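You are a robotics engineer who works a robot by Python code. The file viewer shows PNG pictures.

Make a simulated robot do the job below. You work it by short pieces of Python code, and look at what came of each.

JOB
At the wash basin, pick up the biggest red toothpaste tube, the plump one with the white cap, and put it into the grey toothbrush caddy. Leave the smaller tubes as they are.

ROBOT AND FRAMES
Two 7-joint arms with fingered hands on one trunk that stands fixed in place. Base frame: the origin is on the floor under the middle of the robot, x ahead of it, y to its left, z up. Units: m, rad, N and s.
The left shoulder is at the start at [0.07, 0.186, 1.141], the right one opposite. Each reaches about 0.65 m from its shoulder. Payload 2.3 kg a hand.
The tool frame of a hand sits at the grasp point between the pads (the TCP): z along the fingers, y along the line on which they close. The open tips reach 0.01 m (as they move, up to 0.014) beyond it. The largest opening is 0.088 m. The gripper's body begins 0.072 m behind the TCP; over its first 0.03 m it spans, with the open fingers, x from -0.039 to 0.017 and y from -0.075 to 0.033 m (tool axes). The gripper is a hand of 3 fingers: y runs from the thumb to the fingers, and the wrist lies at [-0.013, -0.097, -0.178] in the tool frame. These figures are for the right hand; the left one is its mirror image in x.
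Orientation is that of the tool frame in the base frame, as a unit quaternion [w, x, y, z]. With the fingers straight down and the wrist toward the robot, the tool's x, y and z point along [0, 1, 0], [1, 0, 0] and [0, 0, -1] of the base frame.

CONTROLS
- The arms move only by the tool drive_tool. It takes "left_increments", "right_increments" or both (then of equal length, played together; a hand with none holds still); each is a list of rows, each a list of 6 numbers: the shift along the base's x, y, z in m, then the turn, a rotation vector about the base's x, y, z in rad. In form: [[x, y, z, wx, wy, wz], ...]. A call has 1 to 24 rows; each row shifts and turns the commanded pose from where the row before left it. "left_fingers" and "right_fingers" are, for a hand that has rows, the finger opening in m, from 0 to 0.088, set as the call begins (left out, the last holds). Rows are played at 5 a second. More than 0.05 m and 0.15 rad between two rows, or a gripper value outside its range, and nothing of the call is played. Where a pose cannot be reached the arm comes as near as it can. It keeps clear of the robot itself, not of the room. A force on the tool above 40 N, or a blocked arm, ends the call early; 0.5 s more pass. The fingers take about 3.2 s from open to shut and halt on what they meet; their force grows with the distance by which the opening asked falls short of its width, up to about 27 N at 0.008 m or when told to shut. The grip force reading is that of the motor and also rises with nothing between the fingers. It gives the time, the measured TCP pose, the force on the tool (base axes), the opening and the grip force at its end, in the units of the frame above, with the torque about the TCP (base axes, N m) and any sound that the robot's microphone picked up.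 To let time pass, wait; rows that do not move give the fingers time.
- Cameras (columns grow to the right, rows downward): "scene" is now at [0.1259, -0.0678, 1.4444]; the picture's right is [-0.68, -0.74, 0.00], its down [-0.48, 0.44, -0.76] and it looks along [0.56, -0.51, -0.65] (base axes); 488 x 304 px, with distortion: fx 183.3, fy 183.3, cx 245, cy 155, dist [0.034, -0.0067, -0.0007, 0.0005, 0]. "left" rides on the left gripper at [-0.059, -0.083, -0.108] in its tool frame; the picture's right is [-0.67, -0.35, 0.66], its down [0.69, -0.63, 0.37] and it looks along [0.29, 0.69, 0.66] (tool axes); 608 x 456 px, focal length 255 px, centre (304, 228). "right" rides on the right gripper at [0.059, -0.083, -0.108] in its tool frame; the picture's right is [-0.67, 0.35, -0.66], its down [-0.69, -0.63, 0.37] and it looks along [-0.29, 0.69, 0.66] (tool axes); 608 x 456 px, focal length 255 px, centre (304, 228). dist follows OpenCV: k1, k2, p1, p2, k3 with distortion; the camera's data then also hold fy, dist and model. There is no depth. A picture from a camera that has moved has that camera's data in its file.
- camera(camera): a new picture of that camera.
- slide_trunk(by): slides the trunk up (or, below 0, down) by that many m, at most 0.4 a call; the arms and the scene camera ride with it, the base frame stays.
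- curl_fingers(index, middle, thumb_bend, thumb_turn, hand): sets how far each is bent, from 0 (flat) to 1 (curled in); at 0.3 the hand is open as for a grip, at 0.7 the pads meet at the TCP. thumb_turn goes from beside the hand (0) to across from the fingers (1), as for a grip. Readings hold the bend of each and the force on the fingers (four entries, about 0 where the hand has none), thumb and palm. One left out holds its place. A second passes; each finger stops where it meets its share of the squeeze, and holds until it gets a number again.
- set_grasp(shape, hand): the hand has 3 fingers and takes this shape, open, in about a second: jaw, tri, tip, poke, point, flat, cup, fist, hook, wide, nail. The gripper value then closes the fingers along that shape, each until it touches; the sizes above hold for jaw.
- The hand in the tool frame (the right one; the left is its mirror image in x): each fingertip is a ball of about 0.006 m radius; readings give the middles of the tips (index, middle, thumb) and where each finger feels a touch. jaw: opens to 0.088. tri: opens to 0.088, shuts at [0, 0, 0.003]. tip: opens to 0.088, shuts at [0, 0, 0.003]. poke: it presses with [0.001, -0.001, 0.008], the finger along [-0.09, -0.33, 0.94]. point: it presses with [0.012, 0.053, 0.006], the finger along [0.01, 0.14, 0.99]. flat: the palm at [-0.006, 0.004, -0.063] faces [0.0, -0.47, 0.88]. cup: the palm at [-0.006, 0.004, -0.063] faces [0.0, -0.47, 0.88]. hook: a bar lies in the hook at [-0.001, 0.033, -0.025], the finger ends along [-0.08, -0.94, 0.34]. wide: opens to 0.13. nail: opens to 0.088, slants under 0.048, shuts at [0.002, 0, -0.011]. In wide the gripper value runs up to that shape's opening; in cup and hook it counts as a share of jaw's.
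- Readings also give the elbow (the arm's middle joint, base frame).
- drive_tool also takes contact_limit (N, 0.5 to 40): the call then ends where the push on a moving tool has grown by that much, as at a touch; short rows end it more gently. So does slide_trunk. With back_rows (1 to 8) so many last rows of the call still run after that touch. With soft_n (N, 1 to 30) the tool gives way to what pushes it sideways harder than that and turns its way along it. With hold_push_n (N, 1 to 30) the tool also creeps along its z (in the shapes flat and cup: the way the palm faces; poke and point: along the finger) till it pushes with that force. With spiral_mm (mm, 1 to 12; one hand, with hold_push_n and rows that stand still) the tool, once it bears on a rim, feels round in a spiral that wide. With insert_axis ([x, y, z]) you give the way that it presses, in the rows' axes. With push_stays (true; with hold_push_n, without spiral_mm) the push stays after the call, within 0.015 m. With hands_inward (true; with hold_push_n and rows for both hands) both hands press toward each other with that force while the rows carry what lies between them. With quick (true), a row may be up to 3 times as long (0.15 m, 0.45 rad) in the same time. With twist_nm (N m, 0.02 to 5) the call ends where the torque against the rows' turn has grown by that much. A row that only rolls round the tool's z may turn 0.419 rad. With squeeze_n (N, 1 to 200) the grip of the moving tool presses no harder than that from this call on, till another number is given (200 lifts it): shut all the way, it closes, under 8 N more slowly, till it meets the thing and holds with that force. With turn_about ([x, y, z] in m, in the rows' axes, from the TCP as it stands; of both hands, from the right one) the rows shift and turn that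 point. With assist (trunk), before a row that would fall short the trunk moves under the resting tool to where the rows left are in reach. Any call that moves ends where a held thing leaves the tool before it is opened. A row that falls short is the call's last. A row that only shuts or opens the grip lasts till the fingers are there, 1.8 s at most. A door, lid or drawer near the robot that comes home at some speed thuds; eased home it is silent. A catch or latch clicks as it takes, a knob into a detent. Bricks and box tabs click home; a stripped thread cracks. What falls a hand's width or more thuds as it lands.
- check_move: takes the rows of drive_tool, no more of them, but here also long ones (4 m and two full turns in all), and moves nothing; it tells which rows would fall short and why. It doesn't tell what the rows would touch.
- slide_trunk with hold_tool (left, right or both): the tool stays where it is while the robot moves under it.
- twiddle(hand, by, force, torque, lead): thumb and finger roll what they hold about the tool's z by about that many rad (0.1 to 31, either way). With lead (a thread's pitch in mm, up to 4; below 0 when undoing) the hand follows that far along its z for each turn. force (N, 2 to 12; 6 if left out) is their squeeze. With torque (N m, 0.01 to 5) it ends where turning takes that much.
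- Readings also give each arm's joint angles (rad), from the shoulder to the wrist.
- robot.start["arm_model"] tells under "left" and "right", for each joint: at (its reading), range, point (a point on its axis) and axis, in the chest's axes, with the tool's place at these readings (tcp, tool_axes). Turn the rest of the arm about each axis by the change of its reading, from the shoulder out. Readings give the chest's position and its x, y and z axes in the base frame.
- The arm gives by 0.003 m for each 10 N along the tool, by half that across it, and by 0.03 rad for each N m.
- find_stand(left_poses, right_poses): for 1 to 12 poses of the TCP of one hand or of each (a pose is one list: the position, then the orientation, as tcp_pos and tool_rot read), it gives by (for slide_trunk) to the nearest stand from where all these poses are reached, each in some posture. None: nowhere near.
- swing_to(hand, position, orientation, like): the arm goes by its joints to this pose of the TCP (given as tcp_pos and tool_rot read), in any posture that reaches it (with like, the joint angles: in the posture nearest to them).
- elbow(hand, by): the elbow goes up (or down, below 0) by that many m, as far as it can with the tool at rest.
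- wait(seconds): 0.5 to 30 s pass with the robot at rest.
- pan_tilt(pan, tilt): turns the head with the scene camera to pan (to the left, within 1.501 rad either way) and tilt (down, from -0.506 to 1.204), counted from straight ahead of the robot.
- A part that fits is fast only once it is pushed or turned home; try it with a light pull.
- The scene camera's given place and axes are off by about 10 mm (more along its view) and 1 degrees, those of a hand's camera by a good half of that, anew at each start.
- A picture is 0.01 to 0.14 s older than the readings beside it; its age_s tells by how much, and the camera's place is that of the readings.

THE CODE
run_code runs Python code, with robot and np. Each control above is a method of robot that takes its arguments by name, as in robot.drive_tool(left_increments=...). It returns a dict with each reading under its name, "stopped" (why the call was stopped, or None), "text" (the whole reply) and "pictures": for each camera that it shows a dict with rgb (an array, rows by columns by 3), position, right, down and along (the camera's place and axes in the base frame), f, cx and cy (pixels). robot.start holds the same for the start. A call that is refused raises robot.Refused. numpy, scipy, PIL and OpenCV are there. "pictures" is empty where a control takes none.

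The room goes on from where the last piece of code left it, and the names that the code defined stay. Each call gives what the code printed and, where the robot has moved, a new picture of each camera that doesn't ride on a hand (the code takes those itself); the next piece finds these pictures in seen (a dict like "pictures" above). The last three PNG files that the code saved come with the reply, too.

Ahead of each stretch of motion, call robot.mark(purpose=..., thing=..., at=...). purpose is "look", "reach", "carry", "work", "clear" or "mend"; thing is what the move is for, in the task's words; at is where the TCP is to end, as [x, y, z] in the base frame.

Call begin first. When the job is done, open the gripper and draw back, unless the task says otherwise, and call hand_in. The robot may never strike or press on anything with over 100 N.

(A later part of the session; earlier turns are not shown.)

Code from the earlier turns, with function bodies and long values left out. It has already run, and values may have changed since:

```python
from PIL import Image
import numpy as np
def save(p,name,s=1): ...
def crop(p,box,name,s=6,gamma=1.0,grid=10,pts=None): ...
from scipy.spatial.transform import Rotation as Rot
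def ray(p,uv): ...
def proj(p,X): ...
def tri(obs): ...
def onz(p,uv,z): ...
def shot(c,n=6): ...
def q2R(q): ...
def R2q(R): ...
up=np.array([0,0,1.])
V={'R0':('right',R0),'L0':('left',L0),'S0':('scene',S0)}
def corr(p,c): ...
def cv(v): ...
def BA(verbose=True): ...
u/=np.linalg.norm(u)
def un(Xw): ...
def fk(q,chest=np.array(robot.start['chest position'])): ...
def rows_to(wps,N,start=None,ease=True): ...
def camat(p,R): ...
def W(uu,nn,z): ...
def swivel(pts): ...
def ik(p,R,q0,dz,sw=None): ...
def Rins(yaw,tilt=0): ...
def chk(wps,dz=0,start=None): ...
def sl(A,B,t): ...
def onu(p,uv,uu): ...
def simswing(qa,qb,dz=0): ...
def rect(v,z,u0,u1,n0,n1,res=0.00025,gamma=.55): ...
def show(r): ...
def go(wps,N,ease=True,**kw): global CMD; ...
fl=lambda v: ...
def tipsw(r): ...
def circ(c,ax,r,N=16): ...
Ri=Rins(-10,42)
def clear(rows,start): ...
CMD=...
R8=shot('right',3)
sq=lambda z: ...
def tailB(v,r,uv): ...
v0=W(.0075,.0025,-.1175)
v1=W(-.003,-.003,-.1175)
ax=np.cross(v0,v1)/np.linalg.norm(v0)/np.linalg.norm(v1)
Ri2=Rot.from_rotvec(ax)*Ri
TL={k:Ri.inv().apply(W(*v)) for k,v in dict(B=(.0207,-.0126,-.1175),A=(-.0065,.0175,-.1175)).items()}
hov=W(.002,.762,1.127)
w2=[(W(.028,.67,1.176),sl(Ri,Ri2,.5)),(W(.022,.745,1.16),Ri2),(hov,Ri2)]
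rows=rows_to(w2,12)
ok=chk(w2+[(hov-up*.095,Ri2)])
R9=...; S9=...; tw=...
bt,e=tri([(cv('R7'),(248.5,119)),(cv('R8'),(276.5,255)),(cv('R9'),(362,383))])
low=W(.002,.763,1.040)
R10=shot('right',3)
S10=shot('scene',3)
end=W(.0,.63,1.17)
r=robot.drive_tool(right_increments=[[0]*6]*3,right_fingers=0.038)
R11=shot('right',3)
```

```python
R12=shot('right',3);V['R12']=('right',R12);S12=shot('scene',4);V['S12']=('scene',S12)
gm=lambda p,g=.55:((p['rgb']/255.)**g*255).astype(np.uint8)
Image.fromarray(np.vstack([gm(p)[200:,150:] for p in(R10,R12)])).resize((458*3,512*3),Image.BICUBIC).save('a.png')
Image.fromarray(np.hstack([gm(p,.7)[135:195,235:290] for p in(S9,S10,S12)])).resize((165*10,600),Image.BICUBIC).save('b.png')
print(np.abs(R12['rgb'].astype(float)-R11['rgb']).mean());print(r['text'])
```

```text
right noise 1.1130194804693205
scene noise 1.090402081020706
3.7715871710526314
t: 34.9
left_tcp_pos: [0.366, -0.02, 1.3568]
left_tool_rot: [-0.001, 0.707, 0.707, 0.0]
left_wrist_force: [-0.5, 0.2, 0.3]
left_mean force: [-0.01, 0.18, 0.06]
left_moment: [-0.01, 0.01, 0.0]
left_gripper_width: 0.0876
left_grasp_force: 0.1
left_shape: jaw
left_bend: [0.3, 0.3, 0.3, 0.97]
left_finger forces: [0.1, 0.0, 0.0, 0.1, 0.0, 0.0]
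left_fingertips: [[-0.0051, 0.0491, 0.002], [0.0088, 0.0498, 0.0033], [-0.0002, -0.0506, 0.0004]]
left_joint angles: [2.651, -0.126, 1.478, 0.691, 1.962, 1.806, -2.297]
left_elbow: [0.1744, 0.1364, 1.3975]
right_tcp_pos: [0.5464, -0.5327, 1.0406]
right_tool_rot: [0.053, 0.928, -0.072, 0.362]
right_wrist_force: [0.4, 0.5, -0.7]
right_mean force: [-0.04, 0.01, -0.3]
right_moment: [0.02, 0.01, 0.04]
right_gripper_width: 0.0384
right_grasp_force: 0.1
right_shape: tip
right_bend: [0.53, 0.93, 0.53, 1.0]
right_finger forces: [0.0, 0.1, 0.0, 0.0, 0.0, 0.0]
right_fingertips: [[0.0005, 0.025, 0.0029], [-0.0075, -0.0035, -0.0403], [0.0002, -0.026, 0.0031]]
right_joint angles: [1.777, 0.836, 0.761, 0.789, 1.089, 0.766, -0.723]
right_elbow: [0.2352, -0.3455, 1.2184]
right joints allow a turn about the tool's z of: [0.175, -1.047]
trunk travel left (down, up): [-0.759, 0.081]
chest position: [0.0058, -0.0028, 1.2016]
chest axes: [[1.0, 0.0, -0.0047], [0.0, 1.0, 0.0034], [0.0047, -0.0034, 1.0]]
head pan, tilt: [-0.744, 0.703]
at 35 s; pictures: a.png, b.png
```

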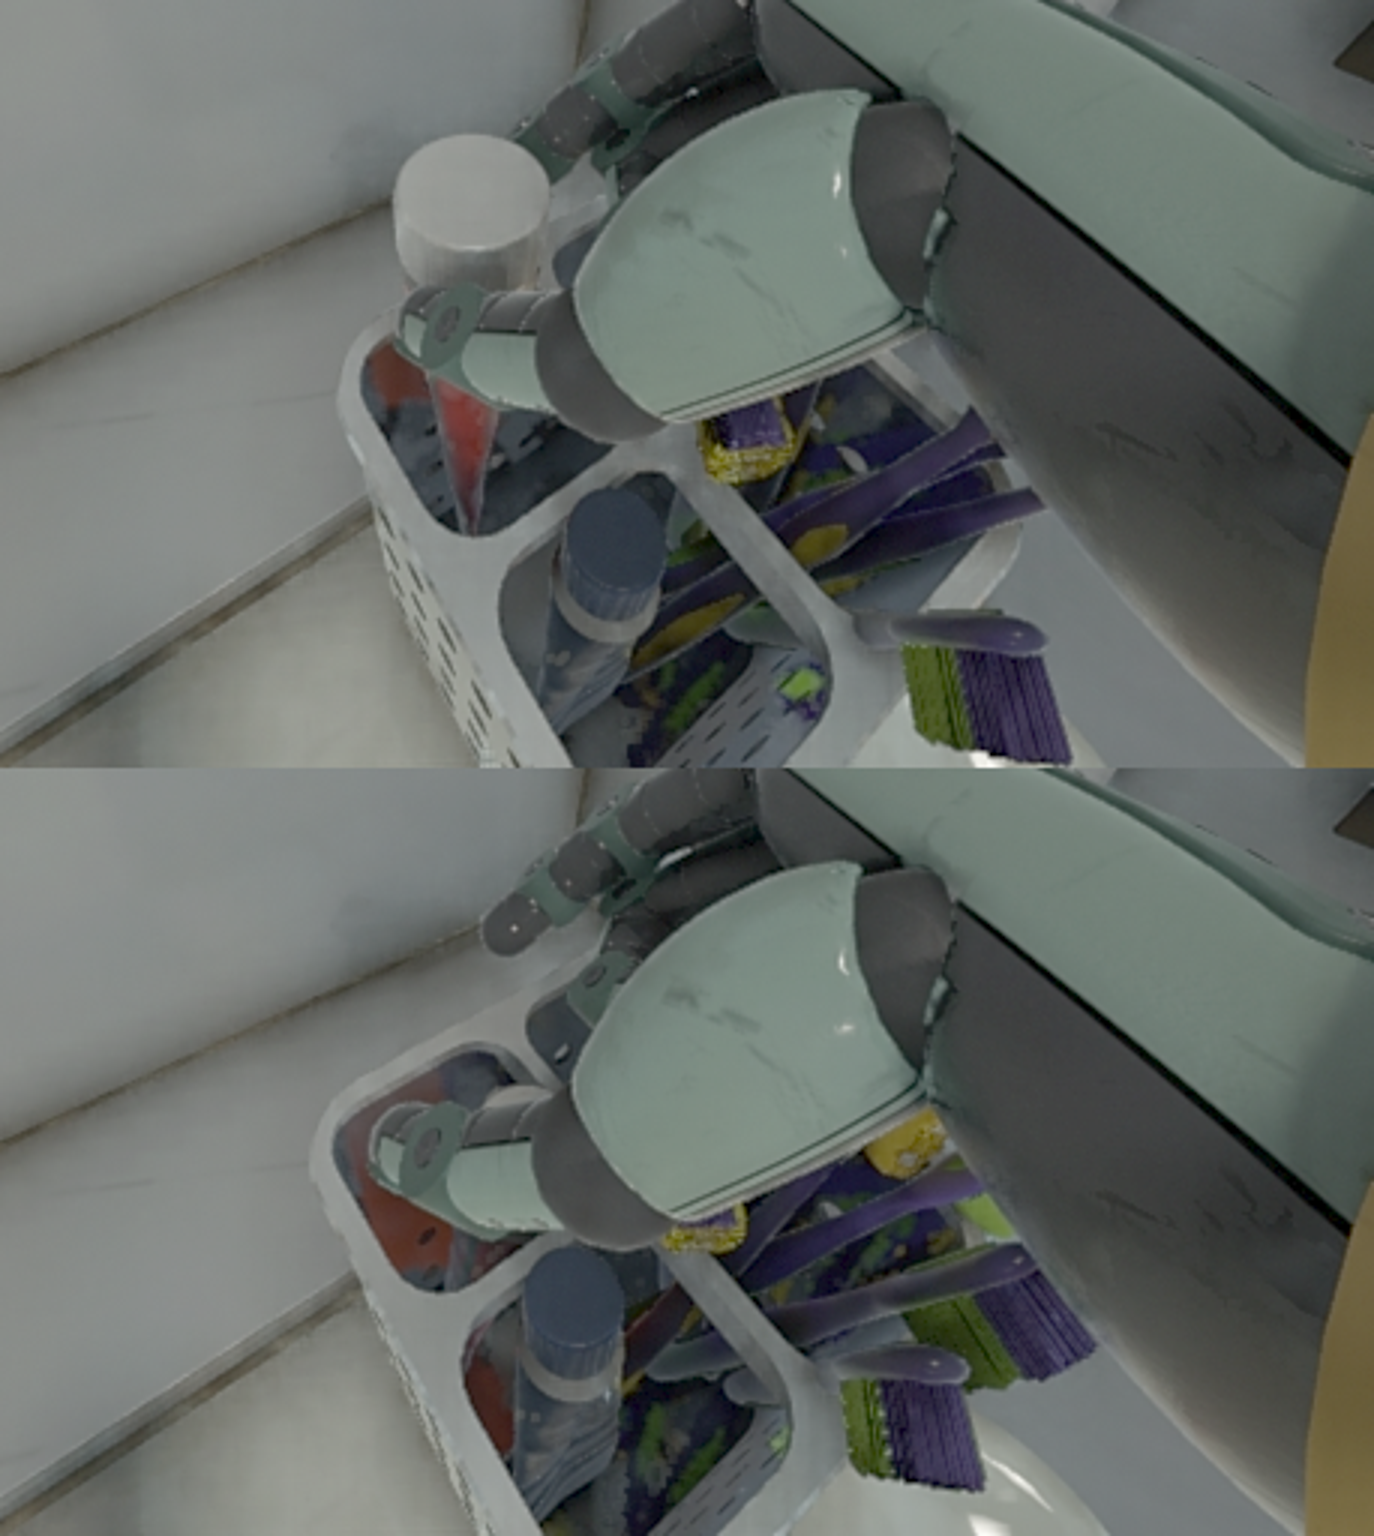

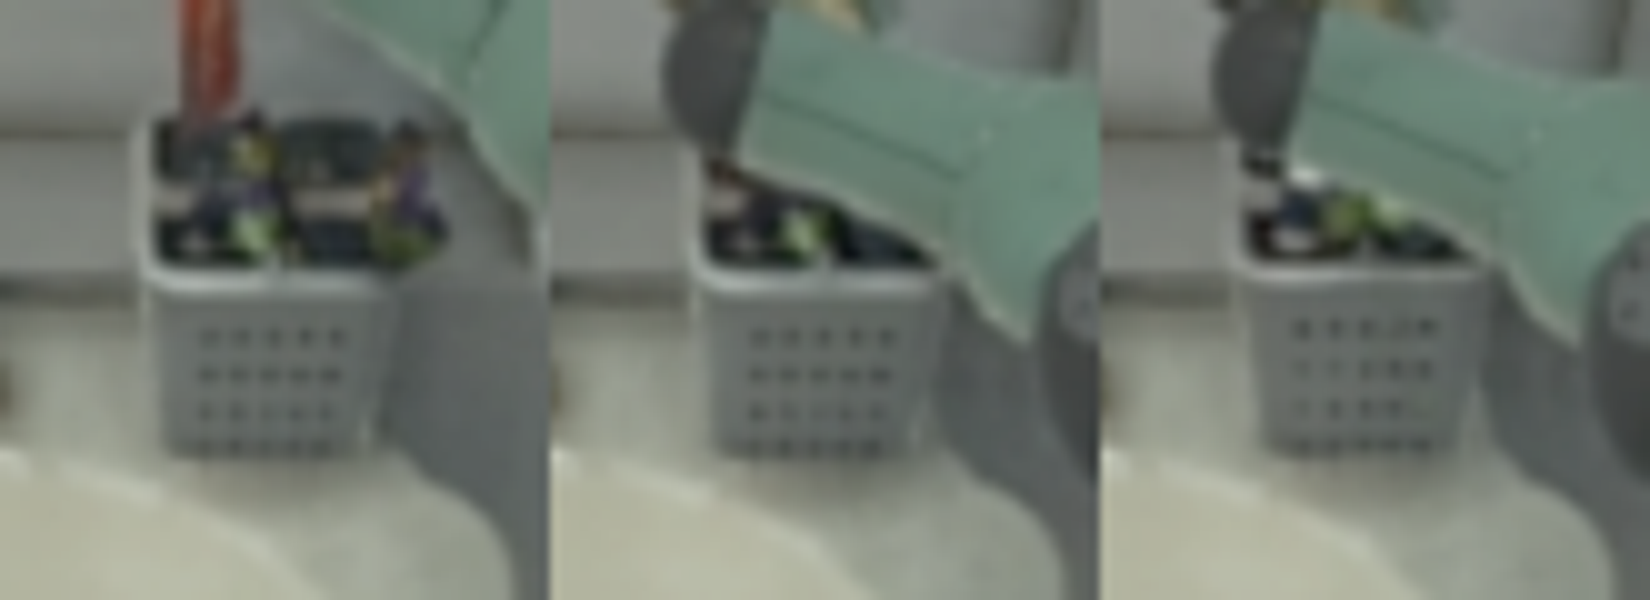

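```python
print(robot.camera(camera='scene').get('t'))
robot.mark(purpose='clear',thing='biggest red toothpaste tube',at=fl(hov))
r=go([(hov,Ri2)],8);print([l for l in r['text'].split('\n') if 'sound' in l or 'hear' in l])
R13=shot('right',3);V['R13']=('right',R13);S13=shot('scene',4);V['S13']=('scene',S13)
Image.fromarray(np.hstack([gm(p)[280:,240:480] for p in(R9,R13)])).resize((480*4,176*4),Image.BICUBIC).save('a.png')
Image.fromarray(np.hstack([gm(p,.7)[135:195,235:290] for p in(S9,S12,S13)])).resize((165*10,600),Image.BICUBIC).save('b.png')
```

```text
None
stopped None t 37.5
  right_tcp_pos [0.5463, -0.5324, 1.1276]
  right_tool_rot [0.053, 0.928, -0.072, 0.362]
  right_wrist_force [-0.5, -0.4, 0.6]
  right_moment [0.01, -0.01, -0.05]
  right_gripper_width 0.0384
  right_grasp_force 0.1
  right_shape tip
  right_bend [0.53, 0.93, 0.53, 1.0]
  right_finger forces [0.0, 0.1, 0.1, 0.0, 0.0, 0.0]
  right_fingertips [[0.0005, 0.025, 0.0029], [-0.0076, -0.0032, -0.0383], [0.0002, -0.026, 0.0031]]
  right_joint angles [2.011, 0.845, 0.791, 0.798, 1.19, 0.922, -0.979]
  right_elbow [0.224, -0.3443, 1.2565]
  chest position [0.0058, -0.0029, 1.2016]
 + right joints allow a turn about the tool's z of [0.175, -1.745]
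  un [0.0023 0.7628 1.1276]
[]
right noise 2.400507670865458
scene noise 1.0924259565652306
at 37 s; pictures: scene, a.png, b.png
```

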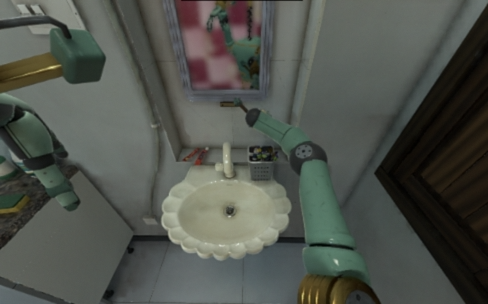

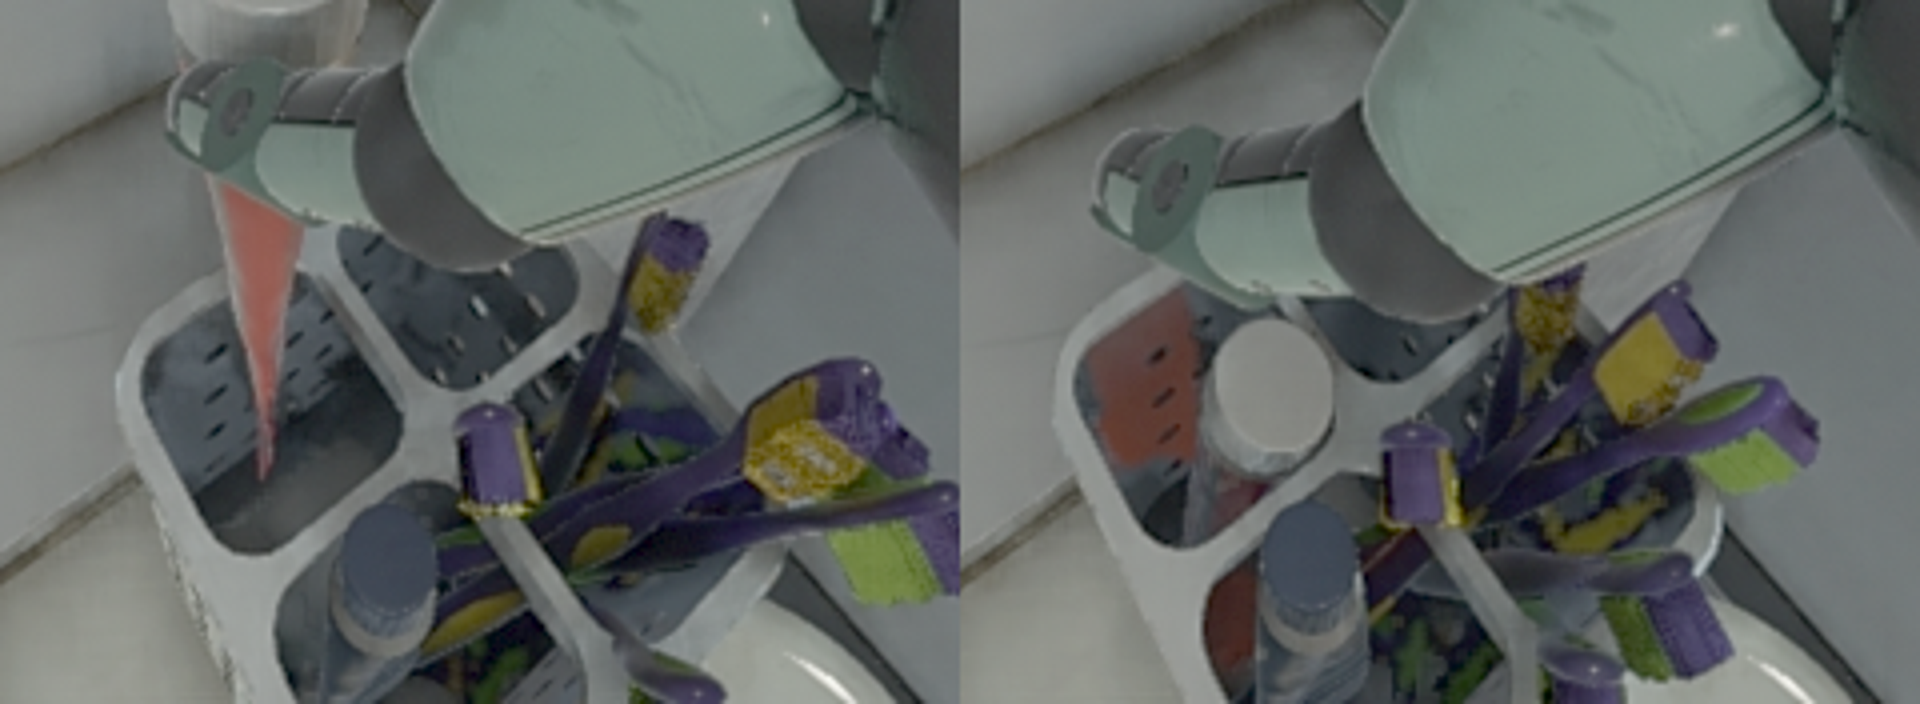

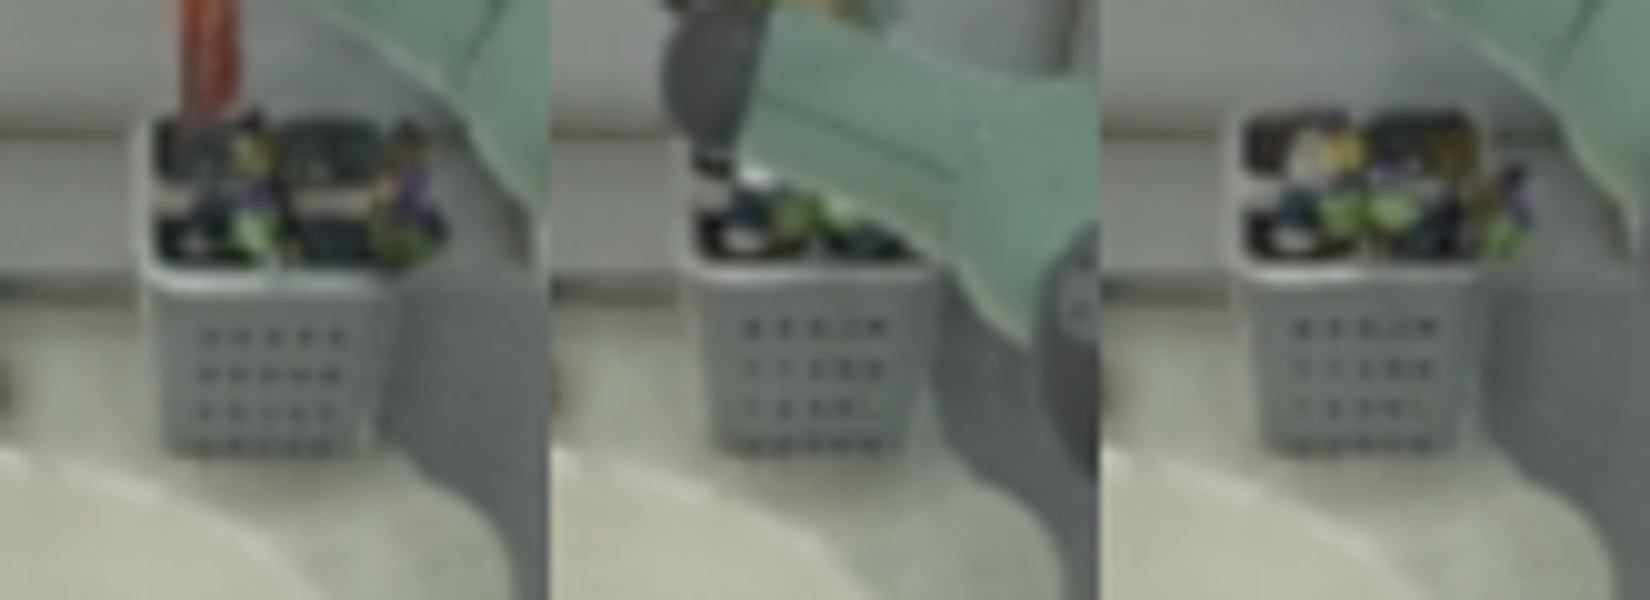

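```python
end=W(.022,.578,1.17)
robot.mark(purpose='clear',thing='grey toothbrush caddy',at=fl(end))
r=go([(end,Ri)],10,right_fingers=0.088)
R14=shot('right',3);V['R14']=('right',R14);S14=shot('scene',3)
Image.fromarray(np.hstack([gm(p)[200:,0:380] for p in(R8,R14)])).resize((1900,640),Image.BICUBIC).save('a.png')
crop(R14,(220,215,360,365),'b.png',7,0.55,10,proj(cv('R14'),sq(.993)+u*.001))
```

```text
stopped None t 40.5
  right_tcp_pos [0.4294, -0.389, 1.1702]
  right_tool_rot [0.036, 0.911, -0.079, 0.403]
  right_wrist_force [0.0, -0.4, -0.3]
  right_moment [0.0, 0.01, -0.01]
  right_gripper_width 0.0776
  right_grasp_force 0.0
  right_shape tip
  right_bend [0.31, 0.93, 0.34, 0.98]
  right_finger forces [0.0, 0.0, 0.1, 0.0, 0.0, 0.0]
  right_fingertips [[-0.0002, 0.0489, 0.0018], [-0.0076, -0.0032, -0.0383], [0.0001, -0.05, 0.0008]]
  right_joint angles [2.592, 1.21, 0.764, 2.103, 0.923, 1.698, -0.417]
  right_elbow [0.1371, -0.395, 1.277]
  chest position [0.0043, -0.0032, 1.2023]
 + right joints allow a turn about the tool's z of [4.189, -1.745]
  un [0.0228 0.579  1.1702]
right noise 1.967275391477489
scene noise 1.1524465829264827
at 41 s; pictures: scene, a.png, b.png
```

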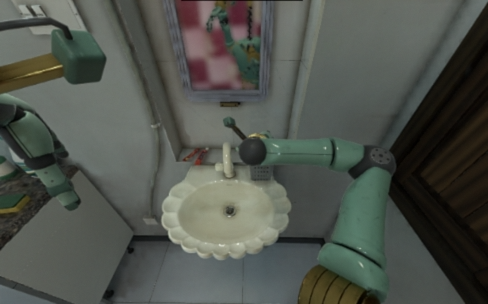

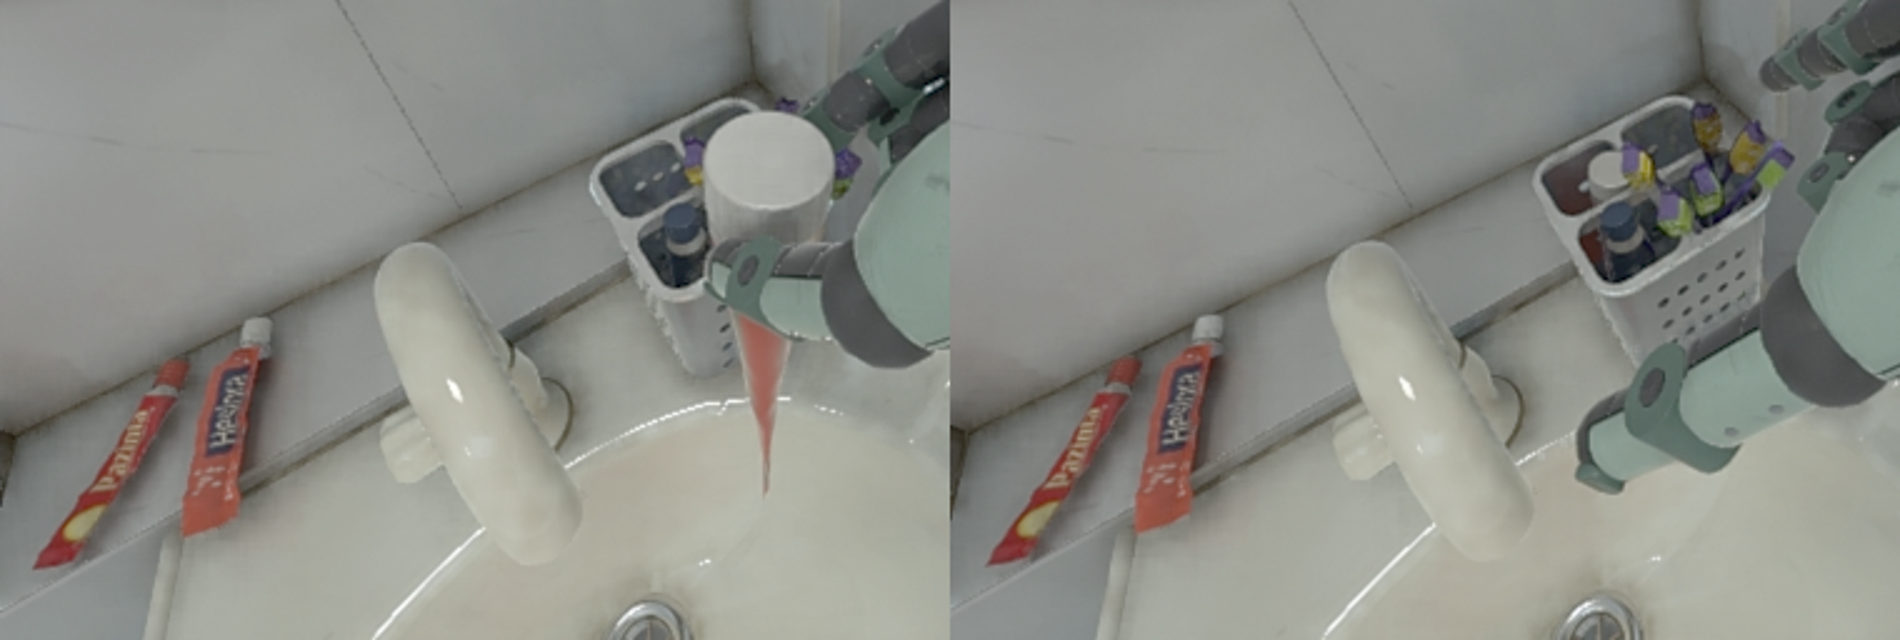

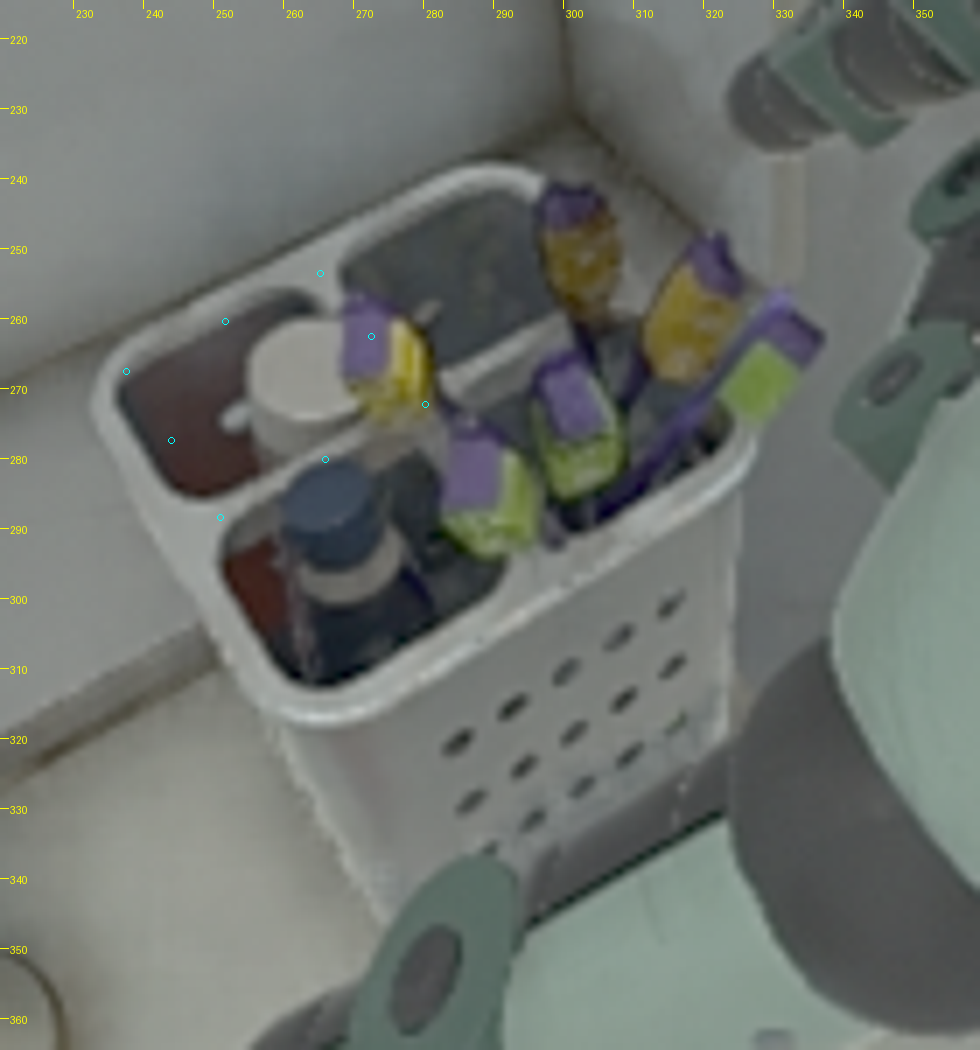

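Request:
hand_in()

```text
Handed in.
```

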